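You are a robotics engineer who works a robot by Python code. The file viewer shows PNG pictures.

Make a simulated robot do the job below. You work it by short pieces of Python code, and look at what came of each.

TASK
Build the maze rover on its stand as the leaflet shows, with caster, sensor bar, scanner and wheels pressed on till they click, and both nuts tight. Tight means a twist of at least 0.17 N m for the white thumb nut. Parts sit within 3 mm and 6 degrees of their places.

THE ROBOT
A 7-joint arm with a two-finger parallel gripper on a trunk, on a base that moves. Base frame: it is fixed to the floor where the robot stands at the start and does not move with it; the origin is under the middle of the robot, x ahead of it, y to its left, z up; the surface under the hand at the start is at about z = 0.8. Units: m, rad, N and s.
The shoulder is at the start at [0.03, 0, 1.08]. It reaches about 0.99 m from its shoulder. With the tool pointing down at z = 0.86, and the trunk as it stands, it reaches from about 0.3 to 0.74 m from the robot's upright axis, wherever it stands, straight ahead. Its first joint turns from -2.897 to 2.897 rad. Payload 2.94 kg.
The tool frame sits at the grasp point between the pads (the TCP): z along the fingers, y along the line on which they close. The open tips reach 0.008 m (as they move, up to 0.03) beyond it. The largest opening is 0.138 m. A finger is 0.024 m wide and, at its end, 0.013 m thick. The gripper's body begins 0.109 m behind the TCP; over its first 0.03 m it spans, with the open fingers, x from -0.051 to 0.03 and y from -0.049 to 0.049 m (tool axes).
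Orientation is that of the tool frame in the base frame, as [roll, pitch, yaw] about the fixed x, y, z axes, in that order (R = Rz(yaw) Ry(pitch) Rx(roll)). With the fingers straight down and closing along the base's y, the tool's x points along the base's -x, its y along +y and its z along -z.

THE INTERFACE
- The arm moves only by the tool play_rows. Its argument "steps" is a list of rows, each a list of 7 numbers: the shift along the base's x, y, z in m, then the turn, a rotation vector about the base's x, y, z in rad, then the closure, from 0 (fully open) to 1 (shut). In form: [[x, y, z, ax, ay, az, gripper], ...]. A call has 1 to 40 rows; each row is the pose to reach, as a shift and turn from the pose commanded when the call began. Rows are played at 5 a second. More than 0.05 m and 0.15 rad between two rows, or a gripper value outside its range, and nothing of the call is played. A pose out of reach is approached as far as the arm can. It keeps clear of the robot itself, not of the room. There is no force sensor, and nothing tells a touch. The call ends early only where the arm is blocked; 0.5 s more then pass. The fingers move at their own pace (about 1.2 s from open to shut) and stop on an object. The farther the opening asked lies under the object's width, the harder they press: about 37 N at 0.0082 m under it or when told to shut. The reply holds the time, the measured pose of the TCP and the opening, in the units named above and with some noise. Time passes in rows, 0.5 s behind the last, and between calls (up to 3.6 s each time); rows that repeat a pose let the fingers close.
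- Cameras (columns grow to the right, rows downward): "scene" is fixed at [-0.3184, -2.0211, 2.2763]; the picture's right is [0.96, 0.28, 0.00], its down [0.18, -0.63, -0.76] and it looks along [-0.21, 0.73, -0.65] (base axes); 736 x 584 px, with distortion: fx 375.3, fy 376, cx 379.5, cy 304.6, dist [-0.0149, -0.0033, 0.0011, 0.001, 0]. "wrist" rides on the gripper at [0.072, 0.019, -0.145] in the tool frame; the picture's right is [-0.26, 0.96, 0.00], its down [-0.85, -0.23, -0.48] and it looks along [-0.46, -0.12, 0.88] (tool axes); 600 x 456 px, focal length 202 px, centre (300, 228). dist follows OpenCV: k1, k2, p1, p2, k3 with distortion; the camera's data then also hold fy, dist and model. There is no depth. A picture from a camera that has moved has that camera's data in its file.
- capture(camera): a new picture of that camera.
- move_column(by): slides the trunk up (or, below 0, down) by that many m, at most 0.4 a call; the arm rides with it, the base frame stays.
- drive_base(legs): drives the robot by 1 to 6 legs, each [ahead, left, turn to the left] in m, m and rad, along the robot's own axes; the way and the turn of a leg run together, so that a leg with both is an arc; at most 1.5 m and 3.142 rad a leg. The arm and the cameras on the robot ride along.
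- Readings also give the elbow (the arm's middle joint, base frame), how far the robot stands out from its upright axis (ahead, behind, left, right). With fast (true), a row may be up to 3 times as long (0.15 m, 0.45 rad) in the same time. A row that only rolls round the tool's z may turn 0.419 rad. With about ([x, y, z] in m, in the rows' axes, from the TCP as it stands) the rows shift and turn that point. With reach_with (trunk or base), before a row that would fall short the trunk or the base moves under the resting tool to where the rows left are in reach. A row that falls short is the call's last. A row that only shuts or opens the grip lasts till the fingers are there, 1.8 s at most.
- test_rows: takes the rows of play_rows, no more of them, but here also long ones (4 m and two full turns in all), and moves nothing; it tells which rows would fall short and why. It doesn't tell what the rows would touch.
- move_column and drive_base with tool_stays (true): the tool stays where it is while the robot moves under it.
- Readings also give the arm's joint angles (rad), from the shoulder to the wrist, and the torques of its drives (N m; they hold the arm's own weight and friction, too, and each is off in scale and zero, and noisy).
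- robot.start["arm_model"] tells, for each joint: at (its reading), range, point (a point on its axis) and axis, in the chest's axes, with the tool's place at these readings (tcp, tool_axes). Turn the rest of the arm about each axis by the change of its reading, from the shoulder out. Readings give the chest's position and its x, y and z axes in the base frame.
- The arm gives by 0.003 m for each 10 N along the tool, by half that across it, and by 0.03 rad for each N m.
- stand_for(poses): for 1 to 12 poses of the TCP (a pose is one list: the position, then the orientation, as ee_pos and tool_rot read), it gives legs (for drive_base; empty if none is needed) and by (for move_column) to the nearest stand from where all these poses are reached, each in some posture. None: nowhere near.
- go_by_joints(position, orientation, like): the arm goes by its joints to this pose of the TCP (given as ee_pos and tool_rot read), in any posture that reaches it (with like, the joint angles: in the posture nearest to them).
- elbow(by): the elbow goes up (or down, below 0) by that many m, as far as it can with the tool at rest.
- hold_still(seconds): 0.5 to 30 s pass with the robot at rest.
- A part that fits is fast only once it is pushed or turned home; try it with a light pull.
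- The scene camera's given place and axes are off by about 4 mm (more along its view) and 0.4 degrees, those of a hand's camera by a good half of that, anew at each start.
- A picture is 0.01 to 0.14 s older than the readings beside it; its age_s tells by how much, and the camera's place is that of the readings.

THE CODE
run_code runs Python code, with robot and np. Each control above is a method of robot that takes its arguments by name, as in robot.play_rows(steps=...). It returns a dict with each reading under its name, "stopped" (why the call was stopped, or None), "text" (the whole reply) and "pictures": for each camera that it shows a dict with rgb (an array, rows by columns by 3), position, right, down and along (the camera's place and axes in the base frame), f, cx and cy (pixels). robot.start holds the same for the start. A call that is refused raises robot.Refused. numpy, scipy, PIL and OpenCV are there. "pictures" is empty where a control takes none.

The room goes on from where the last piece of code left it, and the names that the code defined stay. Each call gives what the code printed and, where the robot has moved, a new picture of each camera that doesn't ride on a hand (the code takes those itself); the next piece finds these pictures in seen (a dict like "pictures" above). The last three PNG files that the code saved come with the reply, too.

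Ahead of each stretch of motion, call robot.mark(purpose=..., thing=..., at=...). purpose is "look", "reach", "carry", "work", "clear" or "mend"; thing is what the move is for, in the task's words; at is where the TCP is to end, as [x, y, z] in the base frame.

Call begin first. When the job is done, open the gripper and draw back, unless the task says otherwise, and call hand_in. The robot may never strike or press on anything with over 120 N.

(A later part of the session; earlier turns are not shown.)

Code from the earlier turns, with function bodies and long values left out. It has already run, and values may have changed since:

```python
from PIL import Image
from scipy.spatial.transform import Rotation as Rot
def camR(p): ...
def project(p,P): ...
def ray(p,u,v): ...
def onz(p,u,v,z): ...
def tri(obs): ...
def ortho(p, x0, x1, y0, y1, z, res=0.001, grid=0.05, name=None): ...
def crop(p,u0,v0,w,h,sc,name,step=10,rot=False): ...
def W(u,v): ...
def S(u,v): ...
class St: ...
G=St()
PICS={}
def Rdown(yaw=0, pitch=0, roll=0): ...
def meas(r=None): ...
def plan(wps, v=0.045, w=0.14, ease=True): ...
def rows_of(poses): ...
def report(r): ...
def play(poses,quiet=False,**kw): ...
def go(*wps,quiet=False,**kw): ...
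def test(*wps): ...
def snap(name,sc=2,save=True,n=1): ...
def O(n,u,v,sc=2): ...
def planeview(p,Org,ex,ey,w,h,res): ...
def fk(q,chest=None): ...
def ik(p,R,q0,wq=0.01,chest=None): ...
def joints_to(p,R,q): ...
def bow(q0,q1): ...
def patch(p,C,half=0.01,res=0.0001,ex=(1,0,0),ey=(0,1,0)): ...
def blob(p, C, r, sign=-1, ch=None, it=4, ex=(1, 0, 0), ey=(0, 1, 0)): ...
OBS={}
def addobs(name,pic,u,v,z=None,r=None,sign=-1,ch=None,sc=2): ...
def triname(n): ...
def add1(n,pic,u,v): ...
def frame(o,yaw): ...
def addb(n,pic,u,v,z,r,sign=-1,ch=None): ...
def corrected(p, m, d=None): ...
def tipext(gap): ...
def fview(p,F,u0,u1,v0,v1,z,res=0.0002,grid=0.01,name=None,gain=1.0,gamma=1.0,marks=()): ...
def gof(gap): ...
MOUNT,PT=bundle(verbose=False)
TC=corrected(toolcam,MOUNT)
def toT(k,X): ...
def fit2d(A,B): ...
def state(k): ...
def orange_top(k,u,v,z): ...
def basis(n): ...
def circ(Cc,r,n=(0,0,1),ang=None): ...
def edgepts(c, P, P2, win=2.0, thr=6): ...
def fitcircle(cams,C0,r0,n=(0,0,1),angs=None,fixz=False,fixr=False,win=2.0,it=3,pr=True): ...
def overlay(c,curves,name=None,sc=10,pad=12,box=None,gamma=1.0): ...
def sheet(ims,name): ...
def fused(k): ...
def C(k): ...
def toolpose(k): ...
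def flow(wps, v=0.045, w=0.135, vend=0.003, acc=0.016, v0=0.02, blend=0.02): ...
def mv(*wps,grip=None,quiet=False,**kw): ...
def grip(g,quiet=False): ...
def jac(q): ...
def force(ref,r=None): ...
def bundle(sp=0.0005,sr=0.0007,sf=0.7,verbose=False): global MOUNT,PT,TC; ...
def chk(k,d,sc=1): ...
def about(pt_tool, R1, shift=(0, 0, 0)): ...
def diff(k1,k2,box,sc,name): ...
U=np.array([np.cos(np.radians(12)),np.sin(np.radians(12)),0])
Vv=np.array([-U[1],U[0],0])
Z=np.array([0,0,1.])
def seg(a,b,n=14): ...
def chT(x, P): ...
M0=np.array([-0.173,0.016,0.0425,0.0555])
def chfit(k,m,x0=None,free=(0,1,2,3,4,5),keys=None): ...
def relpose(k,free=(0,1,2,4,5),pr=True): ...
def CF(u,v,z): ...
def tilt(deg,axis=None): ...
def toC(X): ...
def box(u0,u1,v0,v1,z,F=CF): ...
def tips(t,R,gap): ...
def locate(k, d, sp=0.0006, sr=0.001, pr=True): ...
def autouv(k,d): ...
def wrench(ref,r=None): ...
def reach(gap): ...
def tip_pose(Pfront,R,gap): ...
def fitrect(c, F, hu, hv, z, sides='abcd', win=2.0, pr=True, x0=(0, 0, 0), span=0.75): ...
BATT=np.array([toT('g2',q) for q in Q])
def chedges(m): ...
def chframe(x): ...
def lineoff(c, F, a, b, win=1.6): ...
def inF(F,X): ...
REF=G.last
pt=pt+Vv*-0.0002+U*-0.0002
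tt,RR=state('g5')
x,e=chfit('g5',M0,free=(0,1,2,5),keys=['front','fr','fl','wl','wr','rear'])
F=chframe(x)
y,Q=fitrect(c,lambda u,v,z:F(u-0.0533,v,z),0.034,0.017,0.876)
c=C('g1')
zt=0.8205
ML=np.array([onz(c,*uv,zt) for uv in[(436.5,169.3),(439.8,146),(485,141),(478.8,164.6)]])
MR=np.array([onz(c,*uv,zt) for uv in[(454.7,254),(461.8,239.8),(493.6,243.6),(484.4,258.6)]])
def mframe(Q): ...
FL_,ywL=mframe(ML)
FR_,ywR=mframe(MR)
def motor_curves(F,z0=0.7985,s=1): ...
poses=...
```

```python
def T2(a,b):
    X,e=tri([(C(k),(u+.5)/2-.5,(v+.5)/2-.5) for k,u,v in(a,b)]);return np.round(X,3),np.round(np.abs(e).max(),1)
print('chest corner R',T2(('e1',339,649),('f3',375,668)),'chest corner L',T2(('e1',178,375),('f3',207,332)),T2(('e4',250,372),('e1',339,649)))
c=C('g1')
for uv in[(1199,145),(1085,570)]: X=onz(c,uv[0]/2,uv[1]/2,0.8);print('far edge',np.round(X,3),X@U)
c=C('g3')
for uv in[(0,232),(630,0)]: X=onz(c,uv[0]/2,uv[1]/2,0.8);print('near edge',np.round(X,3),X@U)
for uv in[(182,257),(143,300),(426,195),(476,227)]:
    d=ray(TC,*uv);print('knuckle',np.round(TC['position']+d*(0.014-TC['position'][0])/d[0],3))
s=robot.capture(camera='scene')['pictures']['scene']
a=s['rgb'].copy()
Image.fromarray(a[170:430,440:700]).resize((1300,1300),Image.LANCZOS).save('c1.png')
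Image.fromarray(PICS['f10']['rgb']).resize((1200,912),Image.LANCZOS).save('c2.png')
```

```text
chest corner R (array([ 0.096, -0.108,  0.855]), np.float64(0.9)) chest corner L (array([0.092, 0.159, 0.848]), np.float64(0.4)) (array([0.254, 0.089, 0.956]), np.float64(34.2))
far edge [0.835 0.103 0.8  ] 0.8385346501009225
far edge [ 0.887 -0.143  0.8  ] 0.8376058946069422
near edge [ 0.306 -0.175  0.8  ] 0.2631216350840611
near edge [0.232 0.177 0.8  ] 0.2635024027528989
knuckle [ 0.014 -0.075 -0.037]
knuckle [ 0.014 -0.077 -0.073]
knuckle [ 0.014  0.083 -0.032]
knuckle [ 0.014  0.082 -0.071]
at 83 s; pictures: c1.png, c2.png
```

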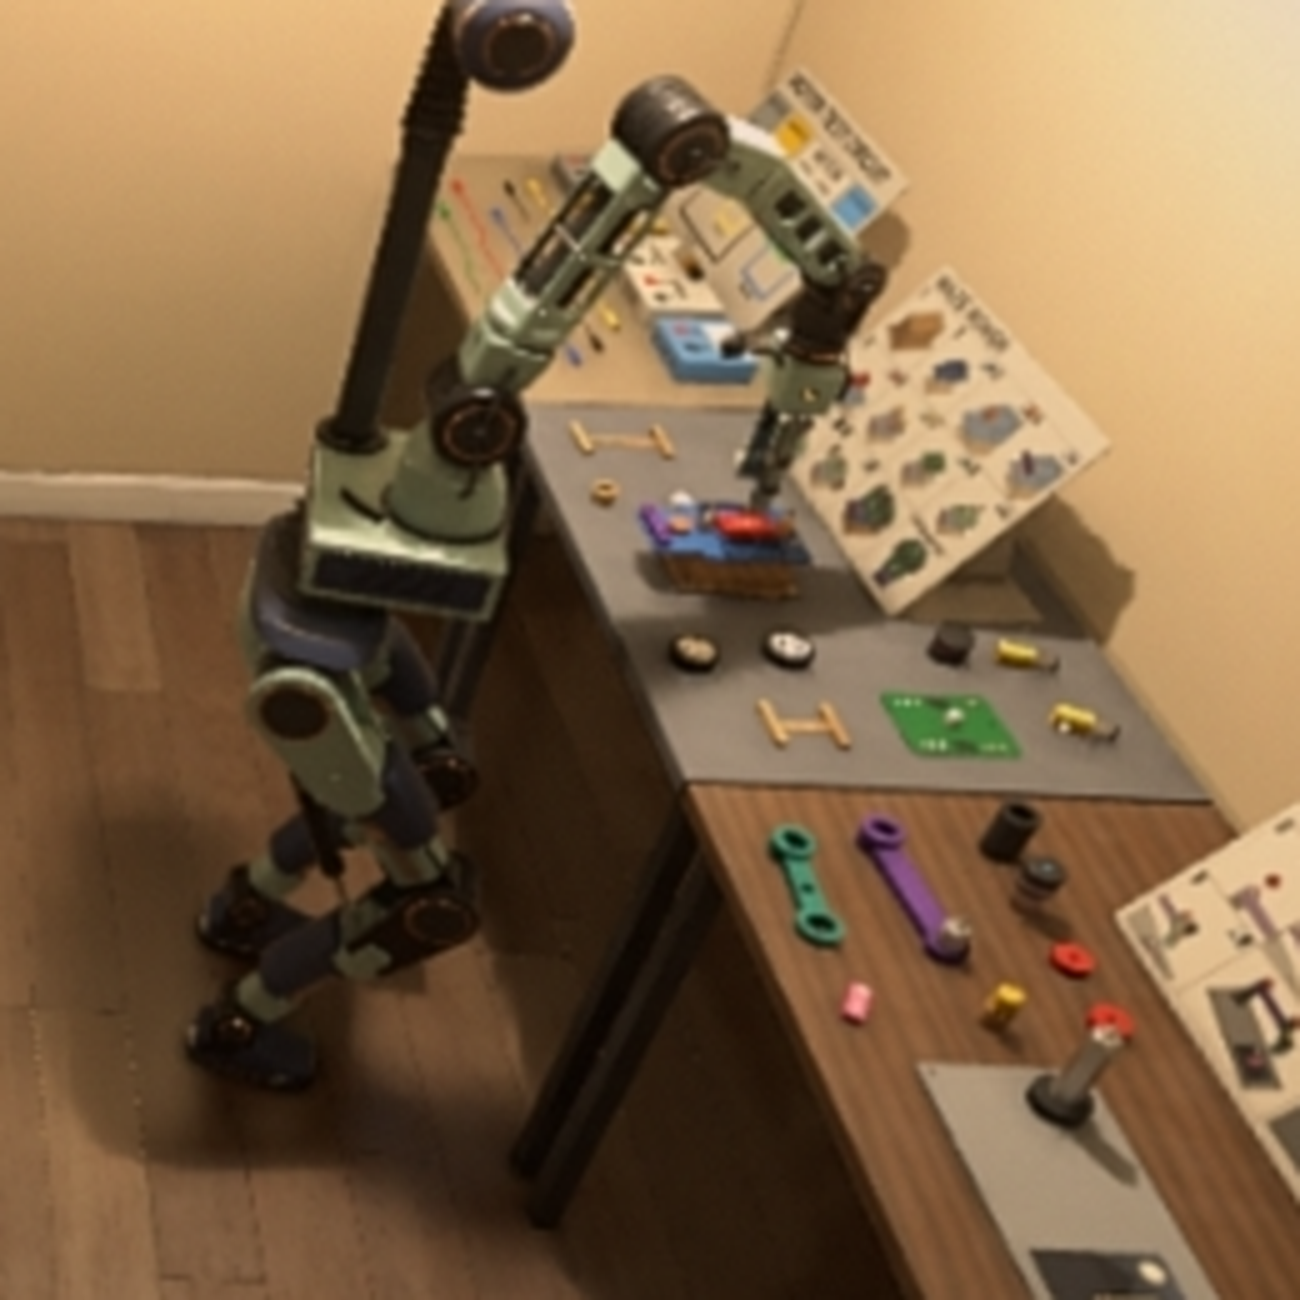

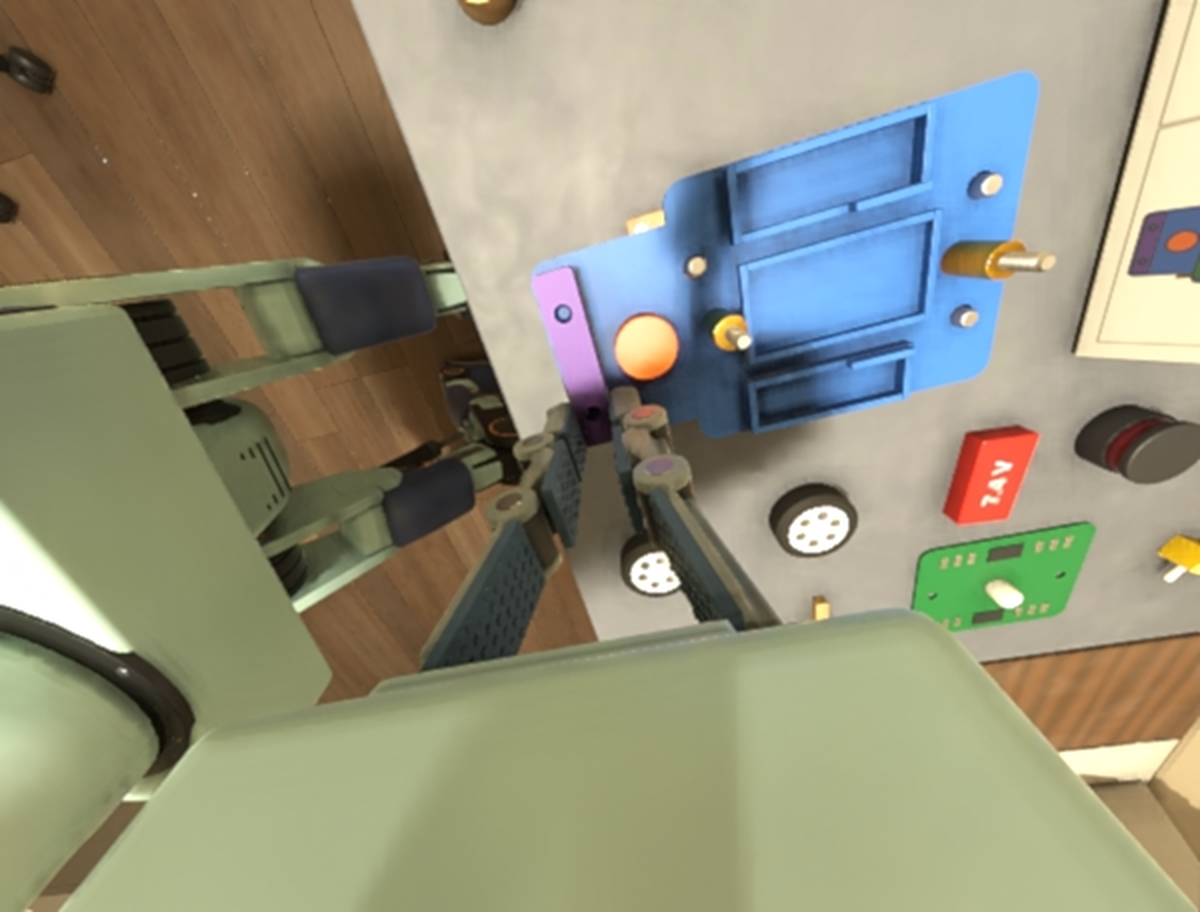

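```python
pL=FL_(0.031,0,0.845)
robot.mark(purpose='reach',thing='motor',at=list(pL))
r=robot.drive_base(legs=[[0.07,0,0]]);print(r['text'])
G.last=r;G.p,G.R=meas(r)
```

```text
time_s: 84.6
ee_pos: [0.4709, 0.1527, 0.9525]
tool_rot: [3.14, 0.001, -3.106]
finger_gap: 0.0604
joint angles: [-0.091, 0.229, 0.339, 2.056, -0.099, 0.871, 0.452]
joint torques: [0.41, -10.77, 0.67, -6.36, 0.06, 0.04, 0.03]
elbow: [0.2103, 0.0217, 1.4206]
trunk travel left (down, up): [-0.3, 0.154]
robot x, y, heading: [0.0749, 0.0013, -0.001]
stands out: [0.451, 0.283, 0.283, 0.283]
chest position: [0.0708, 0.0002, 1.0798]
chest axes: [[1.0, 0.0, -0.0002], [0.0, 1.0, 0.0], [0.0002, 0.0, 1.0]]
at 85 s; pictures: scene
```

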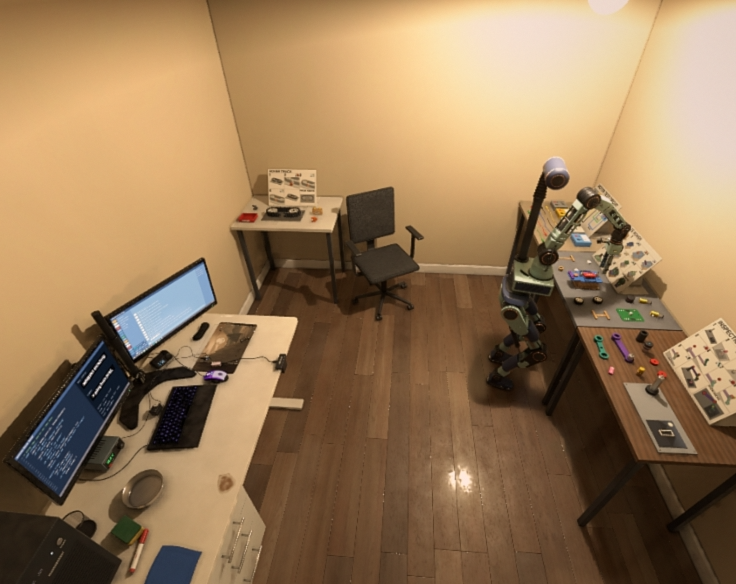

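```python
G.p=np.array([0.4716,0.1535,0.9518]);G.R=Rdown(2)
def motor_grasp(F,yw,s,lean,off=0.003):
    ax=F(1,0,0)-F(0,0,0);R=Rot.from_rotvec(ax*np.radians(lean))*Rdown(yw+90)
    return F(0.0312,s*off,0.7995+0.0112)-R.apply([0,0,0.0303]),R
pL,RL=motor_grasp(FL_,ywL,1,10);print(pL)
wps=[([0.55,0.05,0.945],Rdown(45),gof(0.075)),([0.67,0.025,0.915],Rot.from_rotvec([np.radians(9),0,0])*Rdown(80),gof(0.082)),(pL+RL.apply([0,0,-0.035]),RL,None,0.03)]
test(*wps,(pL,RL))
robot.mark(purpose='reach',thing='motor',at=list(pL))
mv(*wps)
p=snap('h1',n=8);state('h1');c=C('h1')
overlay(c,motor_curves(FL_,0.7988),'o.png',sc=8,pad=25);
```

```text
[0.73372229 0.05383236 0.84053967]
every row is in reach
t 88.3 pos [0.7333 0.0459 0.8749] err_mm [-0.2 -1.9 -0.1] rot_err_deg [0.21 0.36 0.31] gap 0.0814 stopped None
   q [0.262, 0.963, 0.503, 1.141, -0.257, 1.103, -1.379] tau [0.71, -19.79, 3.65, -6.99, 0.25, 0.08, -0.02]
h1 tool [0.7327 0.0467 0.8744] vs cmd mm [-0.76 -1.06 -0.58] deg [0.15 0.33 0.29]
at 88 s; pictures: scene, h1.png, o.png
```

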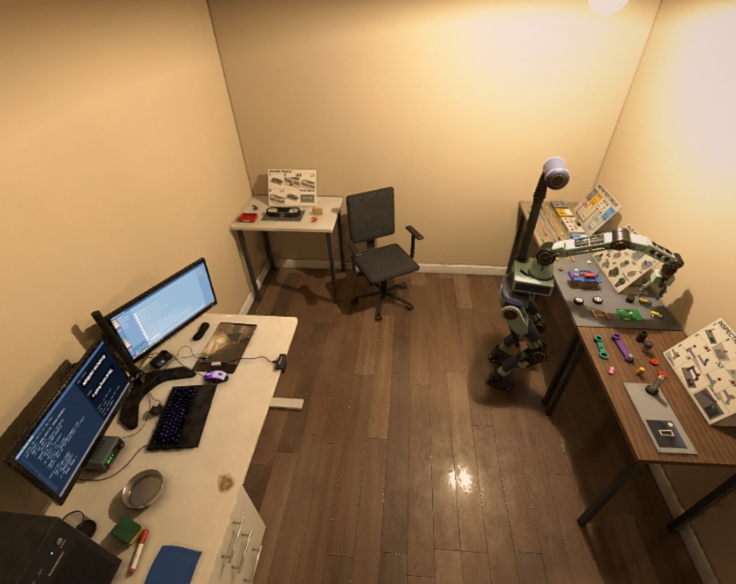

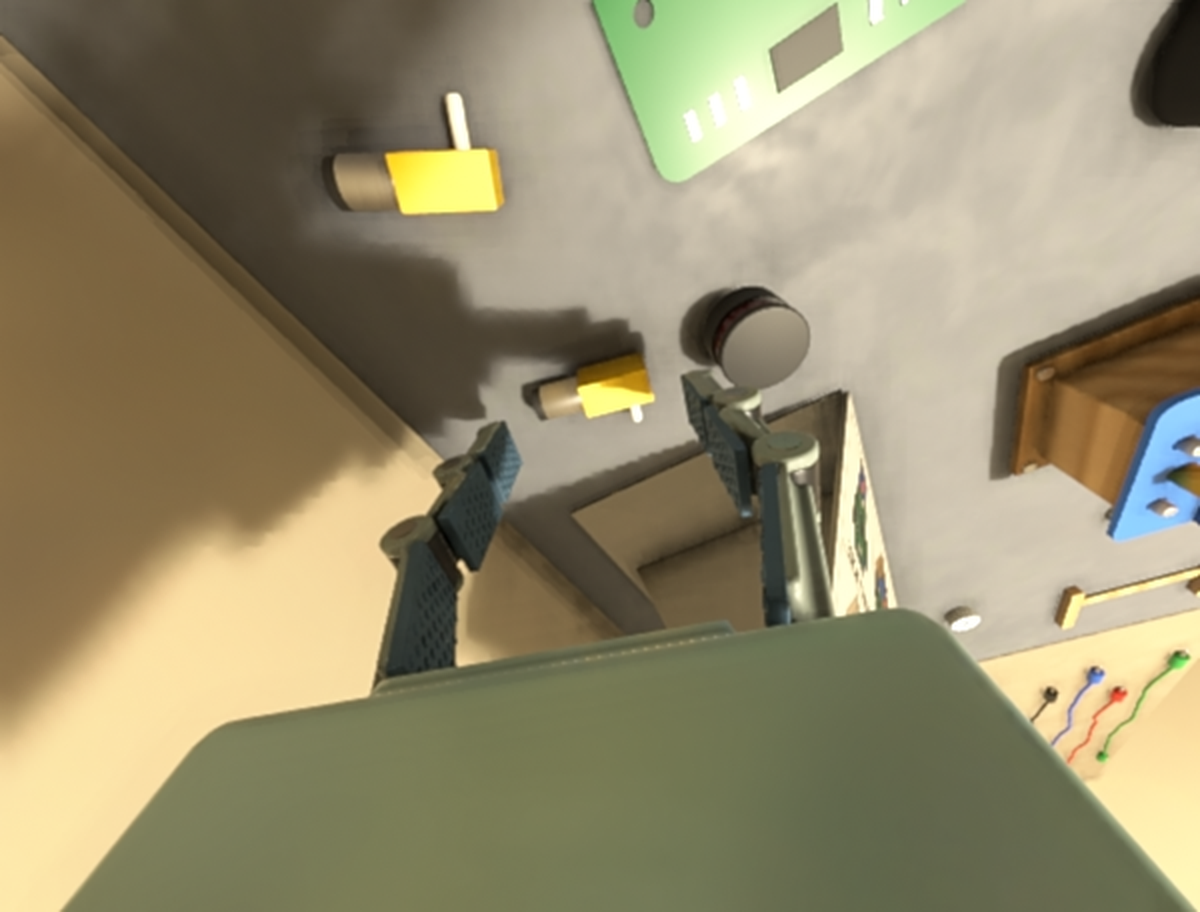

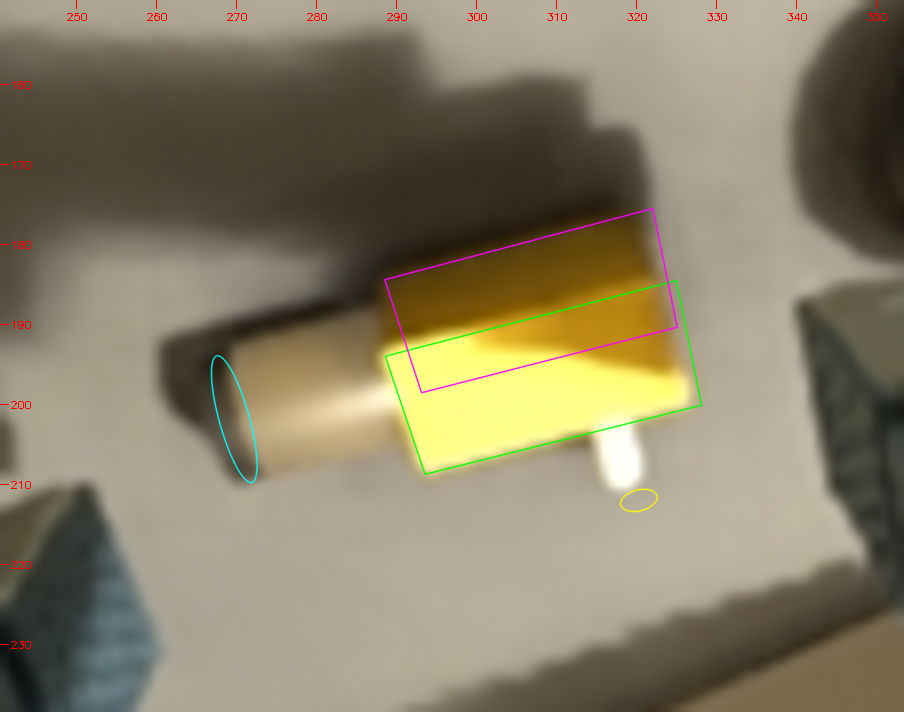

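```python
crop(PICS['h1'],155,38,105,76,12,'c1.png')
add1('mLta','h1',323.7,184);add1('mLtb','h1',326.8,200.3);add1('mLtb','g1',439.8,146);add1('mLtc','h1',293,209.2);add1('mLtc','g1',485,141);add1('mLtd','h1',288,192.8);add1('mLtd','g1',478.8,164.6)
add1('mLsh','h1',318.3,209.5);add1('mLsh','g1',450.2,124.3)
addobs('bdF','h1',643,12,.802,.003,-1)
add1('scanT','h1',381.8,173.3);add1('scanT','g1',379.5,173.5)
for n in('mLta','mLtb','mLtc','mLtd','mLsh','scanT'):
    X,e=tri([(C(k),*uv) for k,uv in OBS[n].items()]);print(n,np.round(X,4),np.round(np.abs(e).max(),2))
```

```text
moved bdF h1 0.4 -7.2
mLta [0.7033 0.0471 0.8204] 0.5
mLtb [0.704  0.0673 0.8186] 0.62
mLtc [0.7416 0.0659 0.8193] 0.83
mLtd [0.7407 0.0456 0.8197] 0.06
mLsh [0.7159 0.0824 0.8086] 0.49
scanT [0.6487 0.0511 0.8285] 2.36
at 88 s; pictures: c1.png
```

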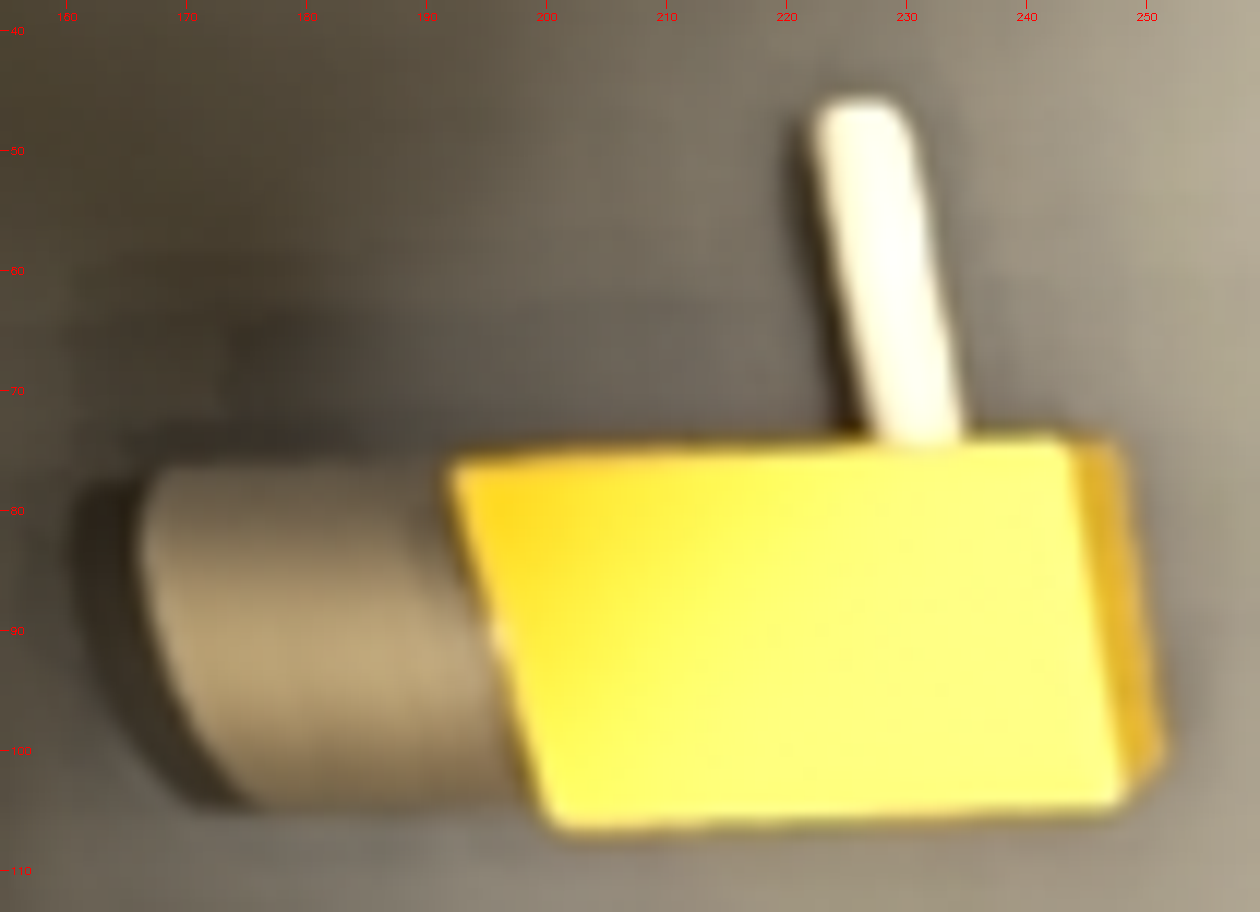

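```python
OBS['bdF'].pop('h1');OBS.pop('scanT')
add1('mRta','h1',243.6,73.5);add1('mRtb','h1',248.3,104.6);add1('mRtc','h1',200.3,107);add1('mRtc','g1',493.6,243.6);add1('mRtd','h1',191.5,75.4);add1('mRtd','g1',484.4,258.6);add1('mRsh','h1',225.8,46)
Q={}
for n in('mRta','mRtb','mRtc','mRtd','mRsh','mLta','mLtb','mLtc','mLtd'):
    X,e=tri([(C(k),*uv) for k,uv in OBS[n].items()]);Q[n]=X
    if n[1]=='R': print(n,np.round(X,4),np.round(np.abs(e).max(),2))
FR_,ywR=mframe([Q['mRt'+a] for a in 'abcd']);FL_,ywL=mframe([Q['mLt'+a] for a in 'abcd'])
pL,RL=motor_grasp(FL_,ywL,1,10);pL[2]-=0.0008
mv((pL+[0.0004,0.0004,0],RL,None,0.012),grip=gof(0.053))
p=snap('h2',n=8,save=False);tt,RR=state('h2');c=C('h2')
overlay(c,motor_curves(FL_,0.7978),'o.png',sc=10,pad=15);
```

```text
mRta [ 0.7402 -0.0555  0.8189] 0.64
mRtb [ 0.7451 -0.0372  0.8183] 0.24
mRtc [ 0.7811 -0.0469  0.8189] 0.57
mRtd [ 0.7751 -0.0657  0.8205] 0.63
mRsh [ 0.746  -0.0736  0.81  ] 0.64
[ 0.7427 -0.0463  0.8186] -15.77 0.03681240265895608 0.01897338458868669
[0.7037 0.0572 0.8195] -2.24 0.037492969996545535 0.020216746938798925
t 90.1 pos [0.7332 0.0548 0.8396] err_mm [-1.9  0.7 -0.1] rot_err_deg [0.26 0.02 0.  ] gap 0.0628 stopped None
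   q [0.246, 1.009, 0.489, 1.159, -0.269, 1.035, -1.367] tau [0.12, -19.69, 3.6, -6.79, 0.29, 0.08, -0.03]
h2 tool [0.7334 0.0552 0.8393] vs cmd mm [-1.75  1.1  -0.45] deg [0.25 0.04 0.07]
at 90 s; pictures: scene, o.png
```

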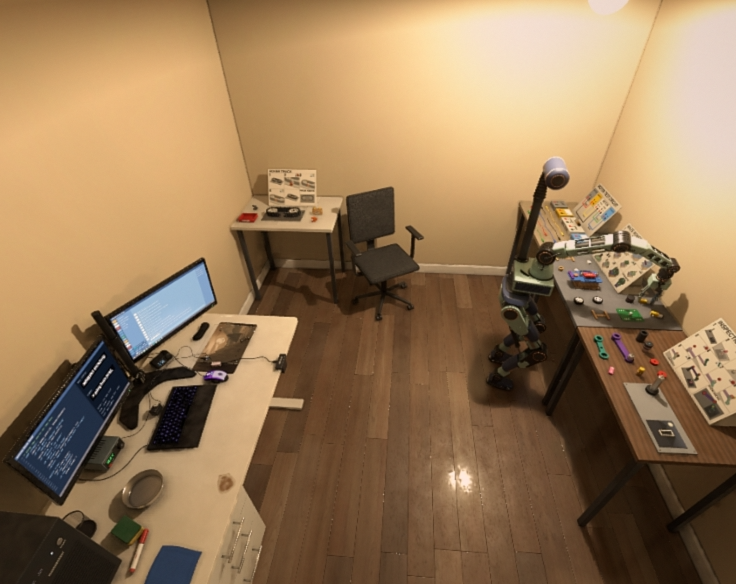

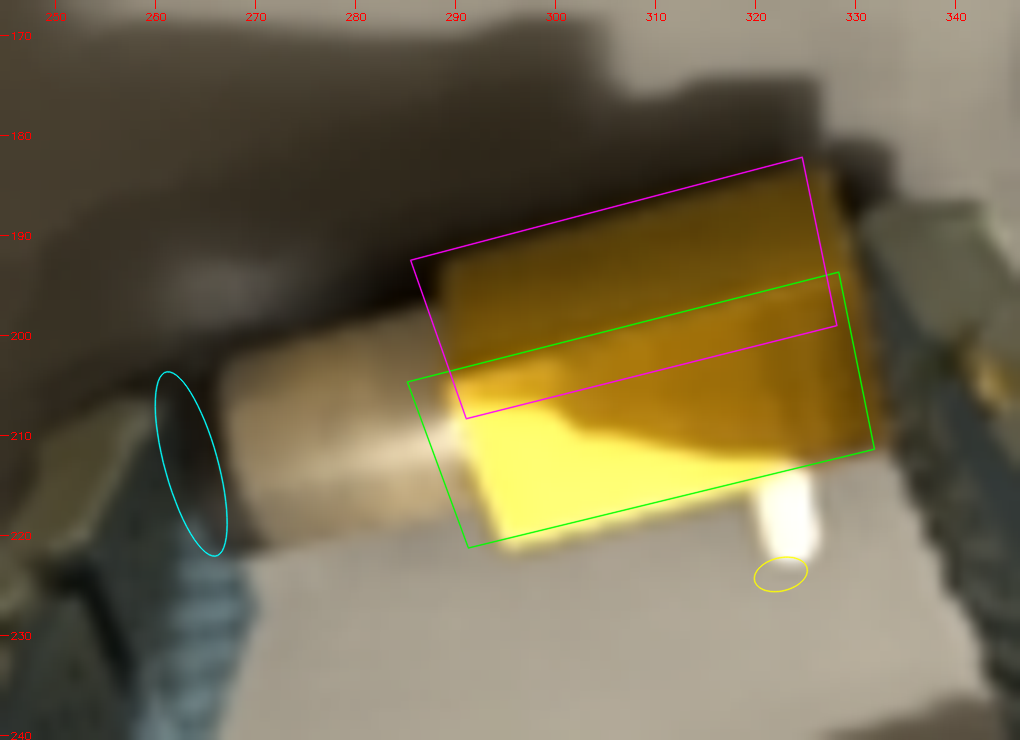

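```python
def motor_in_hand(k,F,zt=0.8193,h=0.021):
    c=C(k);tt,RR=toolpose(k);cam=c['position'];o=F(0,0,0);eu=F(1,0,0)-o;ev=F(0,1,0)-o;sn=np.sign((cam-o)@ev)
    far=lineoff(c,F,(0.016,-sn*0.0095,zt),(0.033,-sn*0.0095,zt),2.5);near=lineoff(c,F,(0.003,sn*0.0095,zt),(0.033,sn*0.0095,zt),2.0);bot=lineoff(c,F,(0.003,sn*0.0095,zt-h),(0.033,sn*0.0095,zt-h),2.0)
    print('far',far,'near',near,'bottom near',bot,'tool u,v',(tt-o)@eu,(tt-o)@ev)
    return far,near,bot
far,near,bot=motor_in_hand('h2',FL_)
vc=(far+near)/2000
Mc=toT('h2',FL_(0.03,vc,0.8193-0.021));Mc[1]=0;print('bottom centre in tool',Mc)
Mup=RR.inv().apply(Z);print(Mup)
def place_R(Mup,yaw):
    # tool orientation with Mup vertical and the closing axis along yaw
    ay=np.array([np.cos(np.radians(yaw)),np.sin(np.radians(yaw)),0]);m=np.array([Mup[0],0,Mup[2]]);m/=np.linalg.norm(m)
    return Rot.align_vectors([ay,Z],[[0,1,0],m])[0]
Rp=place_R(Mup,12.1);pt=CF(-0.0565-0.001,-0.0414+0.0002,0.8607)-Rp.apply(Mc);print(pt,Rp.as_matrix().T)
def Rm(yaw,lean=10): return Rot.from_euler('z',yaw,degrees=True)*Rot.from_rotvec([0,-np.radians(lean),0])*Rdown(0)
print((Rm(-77.9)*Rp.inv()).magnitude(),(Rm(87.8)*RL.inv()).magnitude())
wps=[(G.p+[0,-0.004,0.03],None,None,0.02),([0.70,0.02,0.915],Rm(75)),([0.60,0.02,0.935],Rm(10)),(pt+Vv*-0.03+U*0.03+Z*0.04,Rm(-62)),(pt+Z*0.028,Rp,None,0.025),(pt+Z*0.0135,None,None,0.012)]
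test(*[(w[0],w[1] or Rp) for w in wps[1:]])
```

```text
far 10.74 near -8.81 bottom near -8.57 tool u,v 0.02978770846400831 -0.000810902493961241
bottom centre in tool [0.00554389 0.         0.04065404]
[-1.77869875e-01  9.44980776e-04 -9.84053563e-01]
[0.41595027 0.11668159 0.90169187] [[-2.06275986e-01  9.62191507e-01 -1.77869954e-01]
 [ 9.77783237e-01  2.09618563e-01  1.24900090e-16]
 [ 3.72848442e-02 -1.73918260e-01 -9.84054002e-01]]
0.004288539100142895 0.0007580537014145882
every row is in reach
at 90 s; pictures: scene
```

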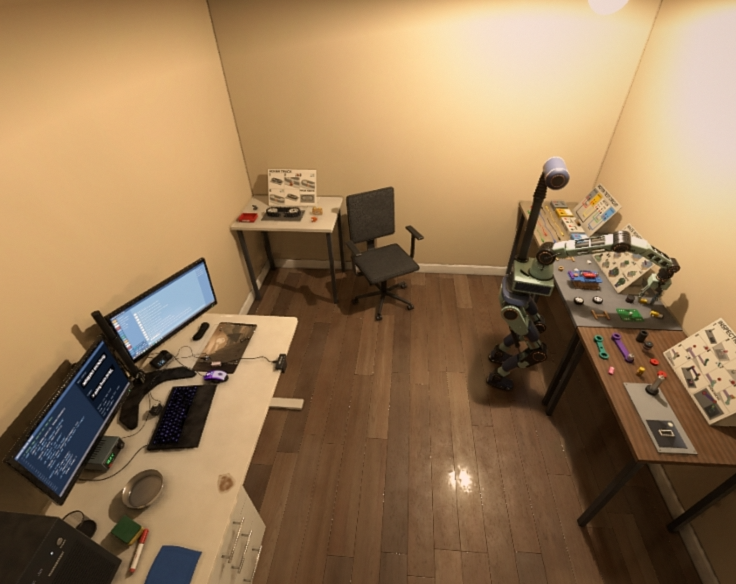

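```python
robot.mark(purpose='carry',thing='motor',at=list(pt))
mv(*wps)
p=snap('h3',n=8);tt,RR=state('h3');c=C('h3')
def motor_model(t,R,Mc,Mup,h=0.021,w=0.0095,L=0.0314):
    ey=np.array([0,1.,0]);up=np.array([Mup[0],0,Mup[2]]);up/=np.linalg.norm(up);ex=np.cross(ey,up)
    f=lambda a,b,z:t+R.apply(Mc+ey*a+ex*b+up*z)
    return [np.array([f(L,w,z),f(L,-w,z),f(L-0.037,-w,z),f(L-0.037,w,z)]) for z in(h,0)],np.array([f(L,w,0),f(L,-w,0),f(-L,-w,0),f(-L,w,0)])
x,e=chfit('h3',M0,free=(0,1,2,5),keys=['fl','rear','rearL','rl','wl','front']);print(np.round(x[:3]*1000,2),round(np.degrees(x[5]),2),round(e,2));F=chframe(x)
cur,foot=motor_model(tt,RR,Mc,Mup)
print(np.round(np.array([inF(F,q) for q in foot])*1000,2))
overlay(c,cur+[box(-.0887,-.0244,-.0515,-.0313,.8665,F),box(-.0887,-.0244,.0515,.0313,.8665,F),box(-.115,.016,-.0555,.0555,.8605,F)],'o.png',sc=6,pad=8,gamma=0.7);
```

```text
t 96.0 pos [0.4156 0.1163 0.9159] err_mm [-0.4 -0.4  0.7] rot_err_deg [0.17 0.   0.01] gap 0.0628 stopped None
   q [-0.494, 0.169, 0.0, 2.274, -0.248, 0.763, 2.039] tau [1.09, -9.79, -0.04, -5.31, -0.06, 0.11, -0.06]
h3 tool [0.4153 0.1164 0.9157] vs cmd mm [-0.63 -0.3   0.54] deg [ 0.16 -0.06  0.06]
[-2.05 -0.74  3.12] 0.08 0.17
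[[-24.7  -50.05  11.14]
 [-24.73 -31.05  11.19]
 [-87.53 -31.14  11.09]
 [-87.5  -50.14  11.05]]
at 96 s; pictures: scene, h3.png, o.png
```

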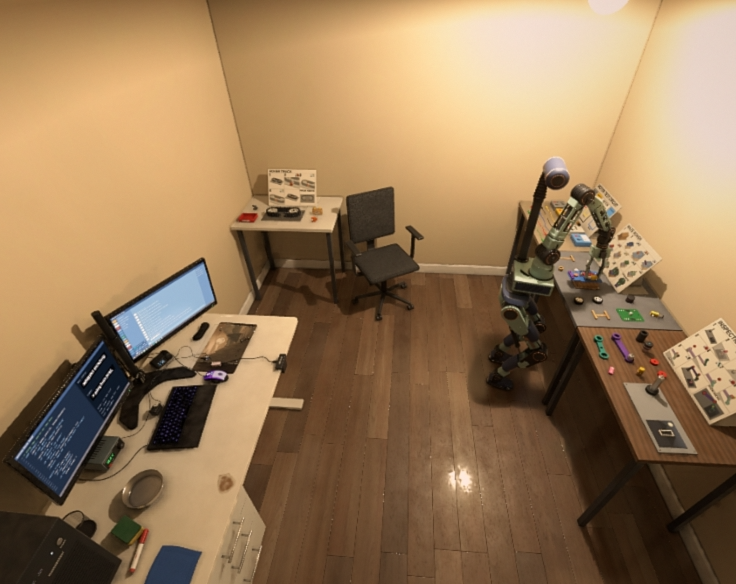

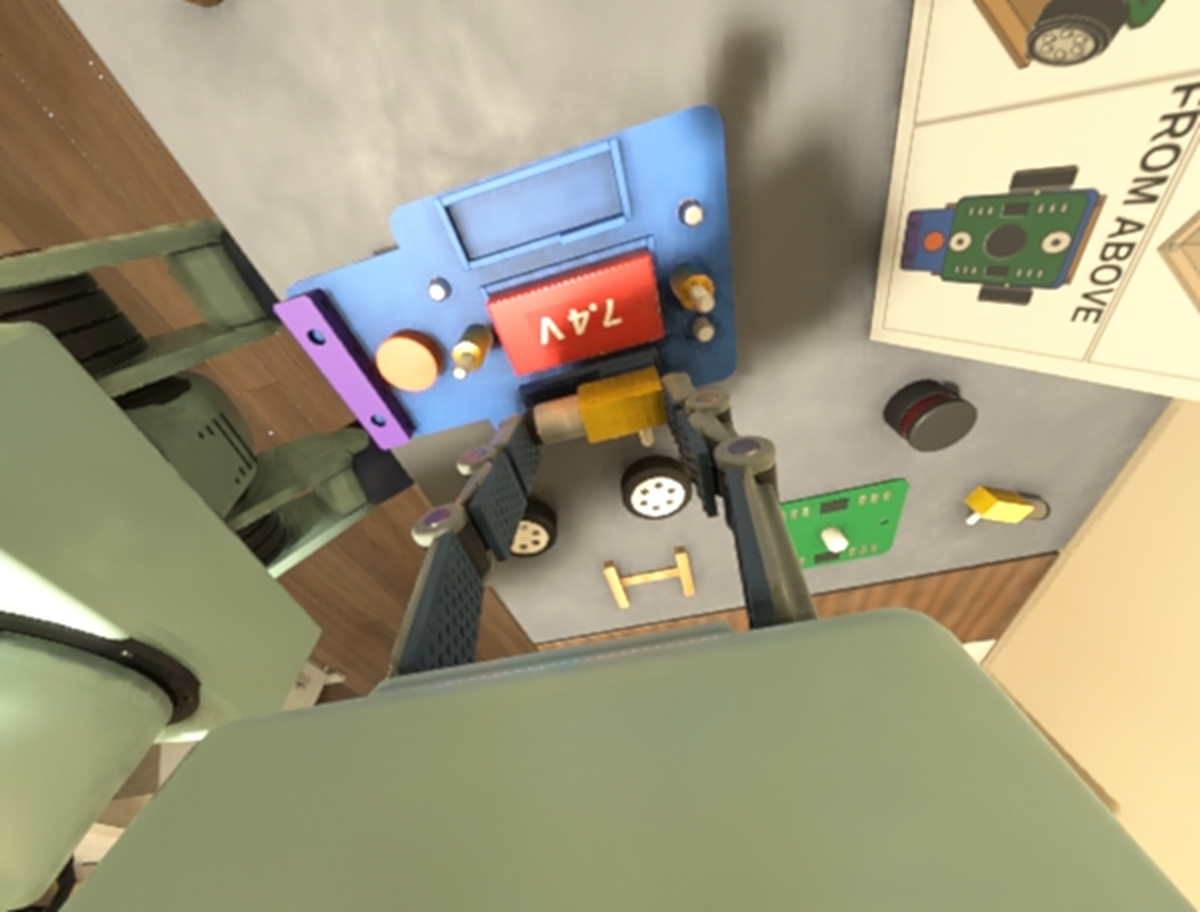

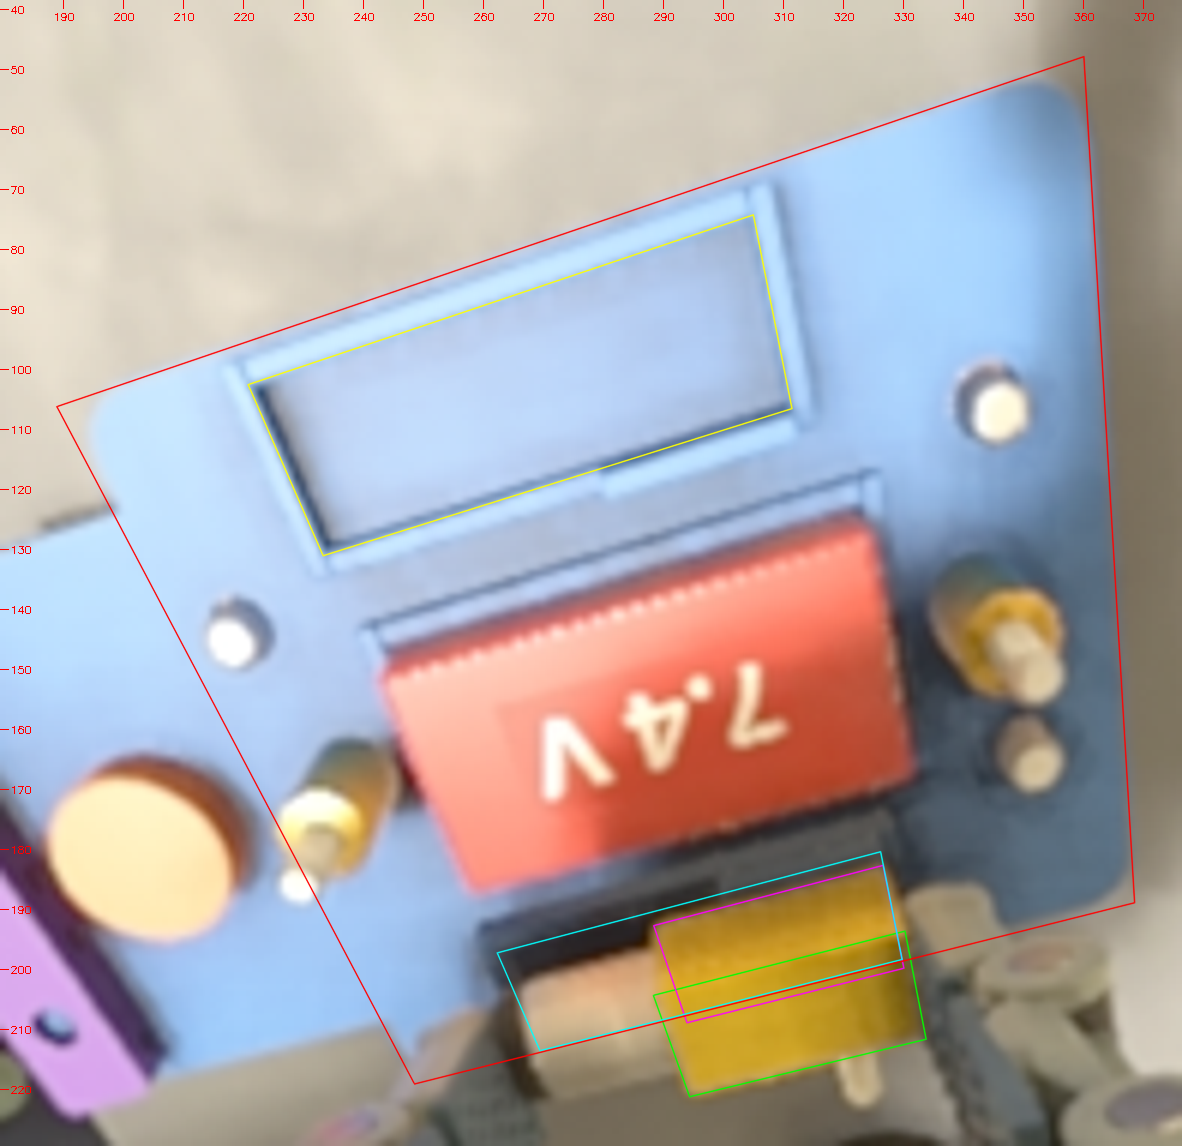

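```python
_old=chedges
def chedges(m):
    d=_old(m);uf,ur,hf,hr=m;zm=0.006
    d['fr2']=seg([-.140,-hf,0],[-.122,-hf,0],10);d['fl2']=seg([-.140,hf,0],[-.122,hf,0],10)
    for s,n in((1,'L'),(-1,'R')):
        d['bf'+n]=seg([-.0887,s*.034,zm],[-.0887,s*.049,zm],10);d['br'+n]=seg([-.0244,s*.034,zm],[-.0244,s*.049,zm],10)
        d['bi'+n]=seg([-.085,s*.0313,zm],[-.053,s*.0313,zm]);d['st'+n]=seg([-.115,s*.044,0],[-.115,s*.049,0],6)
    return d
for keys in (['fl','rear','rearL','rl','wl','fr2','stL'],['fl','rear','rearL','rl','wl','fr2','stL','stR','rr']):
  for fr in ((0,1,2,5),(0,1,5)):
    x,e=chfit('h3',M0,x0=np.array([-0.001,0,0.0003,0,0,0]),free=fr,keys=keys);F=chframe(x)
    print(np.round(x[:3]*1000,2),round(np.degrees(x[5]),2),round(e,2),np.round(np.array([inF(F,q) for q in foot]).mean(0)*1000,2))
x,e=chfit('h3',M0,x0=np.array([-0.001,0,0.0003,0,0,0]),free=(0,1,2,5),keys=['fl','rear','rearL','rl','wl','fr2','stL']);F=chframe(x)
zm=.8665
print('left bay rear,front,outer,inner',lineoff(c,F,(-.0245,.035,zm),(-.0245,.048,zm)),lineoff(c,F,(-.089,.035,zm),(-.089,.048,zm),1.0),lineoff(c,F,(-.08,.0515,zm),(-.03,.0515,zm)),lineoff(c,F,(-.085,.0315,zm),(-.055,.0315,zm),1.0))
overlay(c,cur+[box(-.0887,-.0244,-.0515,-.0313,.8665,F),box(-.0917,-.0214,-.0545,-.0283,.8665,F),box(-.0917,-.0214,-.0545,-.0283,.8605,F)],'o.png',sc=12,pad=12,gamma=0.5);
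```

```text
[-1.71 -0.75  1.82] 0.08 0.15 [-56.46 -40.58  12.42]
[-1.3  -0.96  0.3 ] 0.18 0.24 [-56.94 -40.47  13.94]
[-1.72 -0.76  1.67] 0.1 0.17 [-56.46 -40.59  12.57]
[-1.44 -0.97  0.3 ] 0.17 0.28 [-56.79 -40.46  13.94]
left bay rear,front,outer,inner -24.43 -89.16 51.73 31.02
at 96 s; pictures: o.png
```

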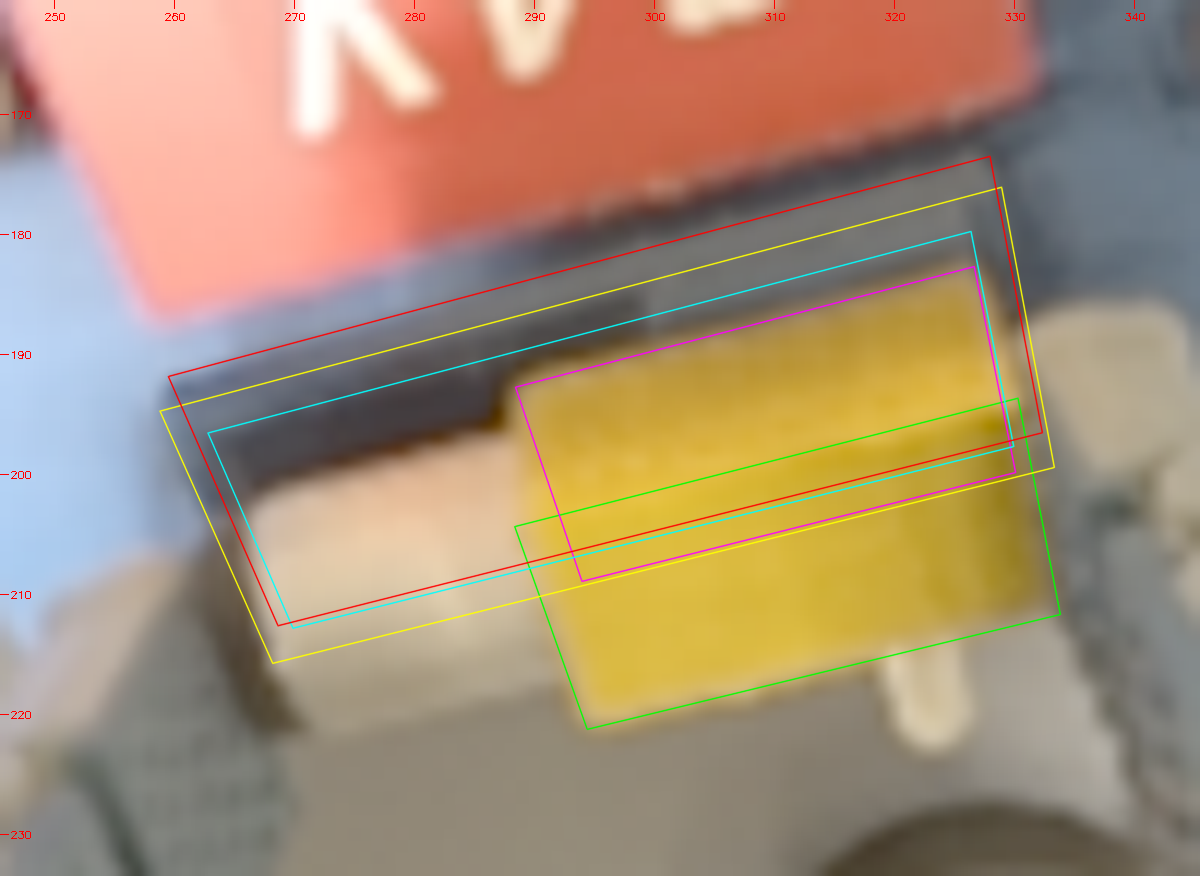

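```python
REF=G.last
pt=pt+Vv*-0.0009
mv((pt+Z*0.0115,None,None,0.002),(pt-Z*0.0003,None,None,0.003),vend=0.002);print(force(REF))
p=snap('h4',n=8,save=False);tt,RR=state('h4');c=C('h4')
KL=['fl','rear','rearL','rl','wl','fr2','stL']
x,e=chfit('h4',M0,x0=np.array([-0.001,0,0.0003,0,0,0]),free=(0,1,2,5),keys=KL);F=chframe(x);cur,foot=motor_model(tt,RR,Mc,Mup)
print(np.round(x[:3]*1000,2),round(np.degrees(x[5]),2),round(e,2),np.round(np.array([inF(F,q) for q in foot]).mean(0)*1000,2))
overlay(c,cur[:1]+[box(-.0887,-.0244,-.0515,-.0313,.8665,F)],'o.png',sc=12,pad=14,gamma=0.5);
```

```text
t 97.3 pos [0.4151 0.116  0.9037] err_mm [-1.   0.2  2.3] rot_err_deg [ 0.05 -0.02  0.01] gap 0.0628 stopped None
   q [-0.496, 0.195, -0.003, 2.283, -0.258, 0.728, 2.049] tau [0.08, -6.15, -0.06, -3.64, 0.07, -0.27, 0.06]
[ 0.8  0.2 -9.8]
h4 tool [0.4151 0.1163 0.9044] vs cmd mm [-1.03  0.49  3.03] deg [ 0.08 -0.07  0.02]
[-1.7  -0.73  1.08] 0.08 0.15 [-56.7  -40.72   1.85]
at 97 s; pictures: scene, o.png
```

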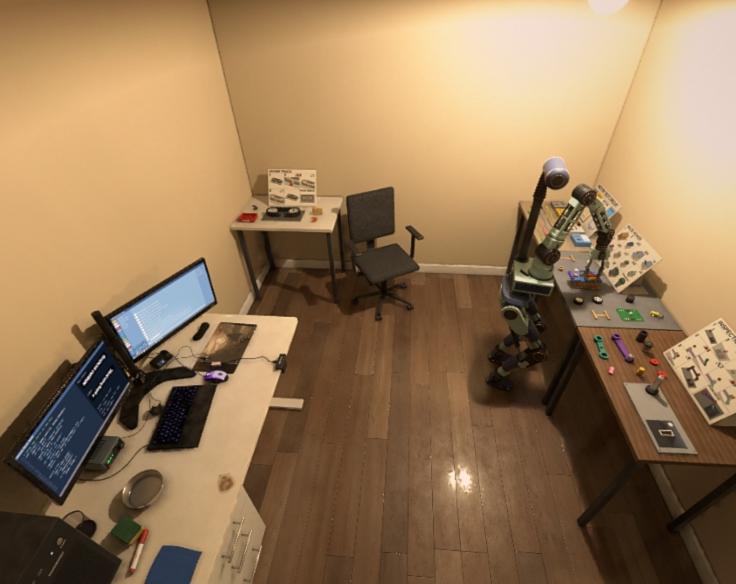

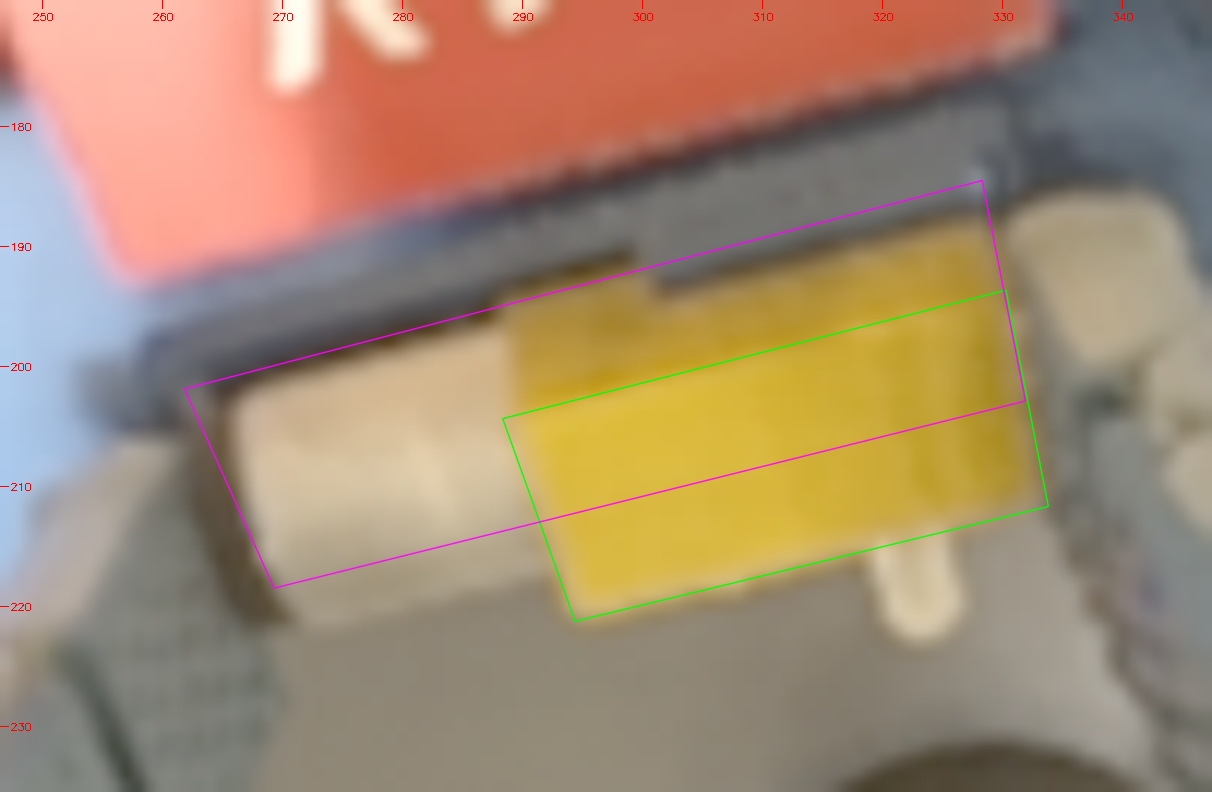

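```python
robot.mark(purpose='clear',thing='motor',at=list(pt+Z*0.04))
mv((pt+Z*0.0022,None,None,0.003),vend=0.002,grip=gof(0.072),quiet=True)
mv((pt+Z*0.022,None,None,0.012),(pt+Z*0.042+Vv*-0.01,None,gof(0.08),0.025),vend=0.01,quiet=True)
p=snap('h5',n=6,save=False);crop(p,200,80,190,160,6,'c1.png')
pR,RR_=motor_grasp(FR_,ywR,-1,5);pR[2]-=0.0008
wps=[([0.55,0.04,0.945],Rm(-20,8)),([0.70,-0.04,0.915],Rm(60,5),gof(0.082)),(pR+RR_.apply([0,0,-0.033]),RR_,None,0.03)]
print(pR,(RR_*Rm(ywR+90,5).inv()).magnitude());test(*wps,(pR,RR_))
```

```text
[ 0.77116085 -0.06023022  0.8400847 ] 1.55294694376434e-17
every row is in reach
at 99 s; pictures: scene, c1.png
```

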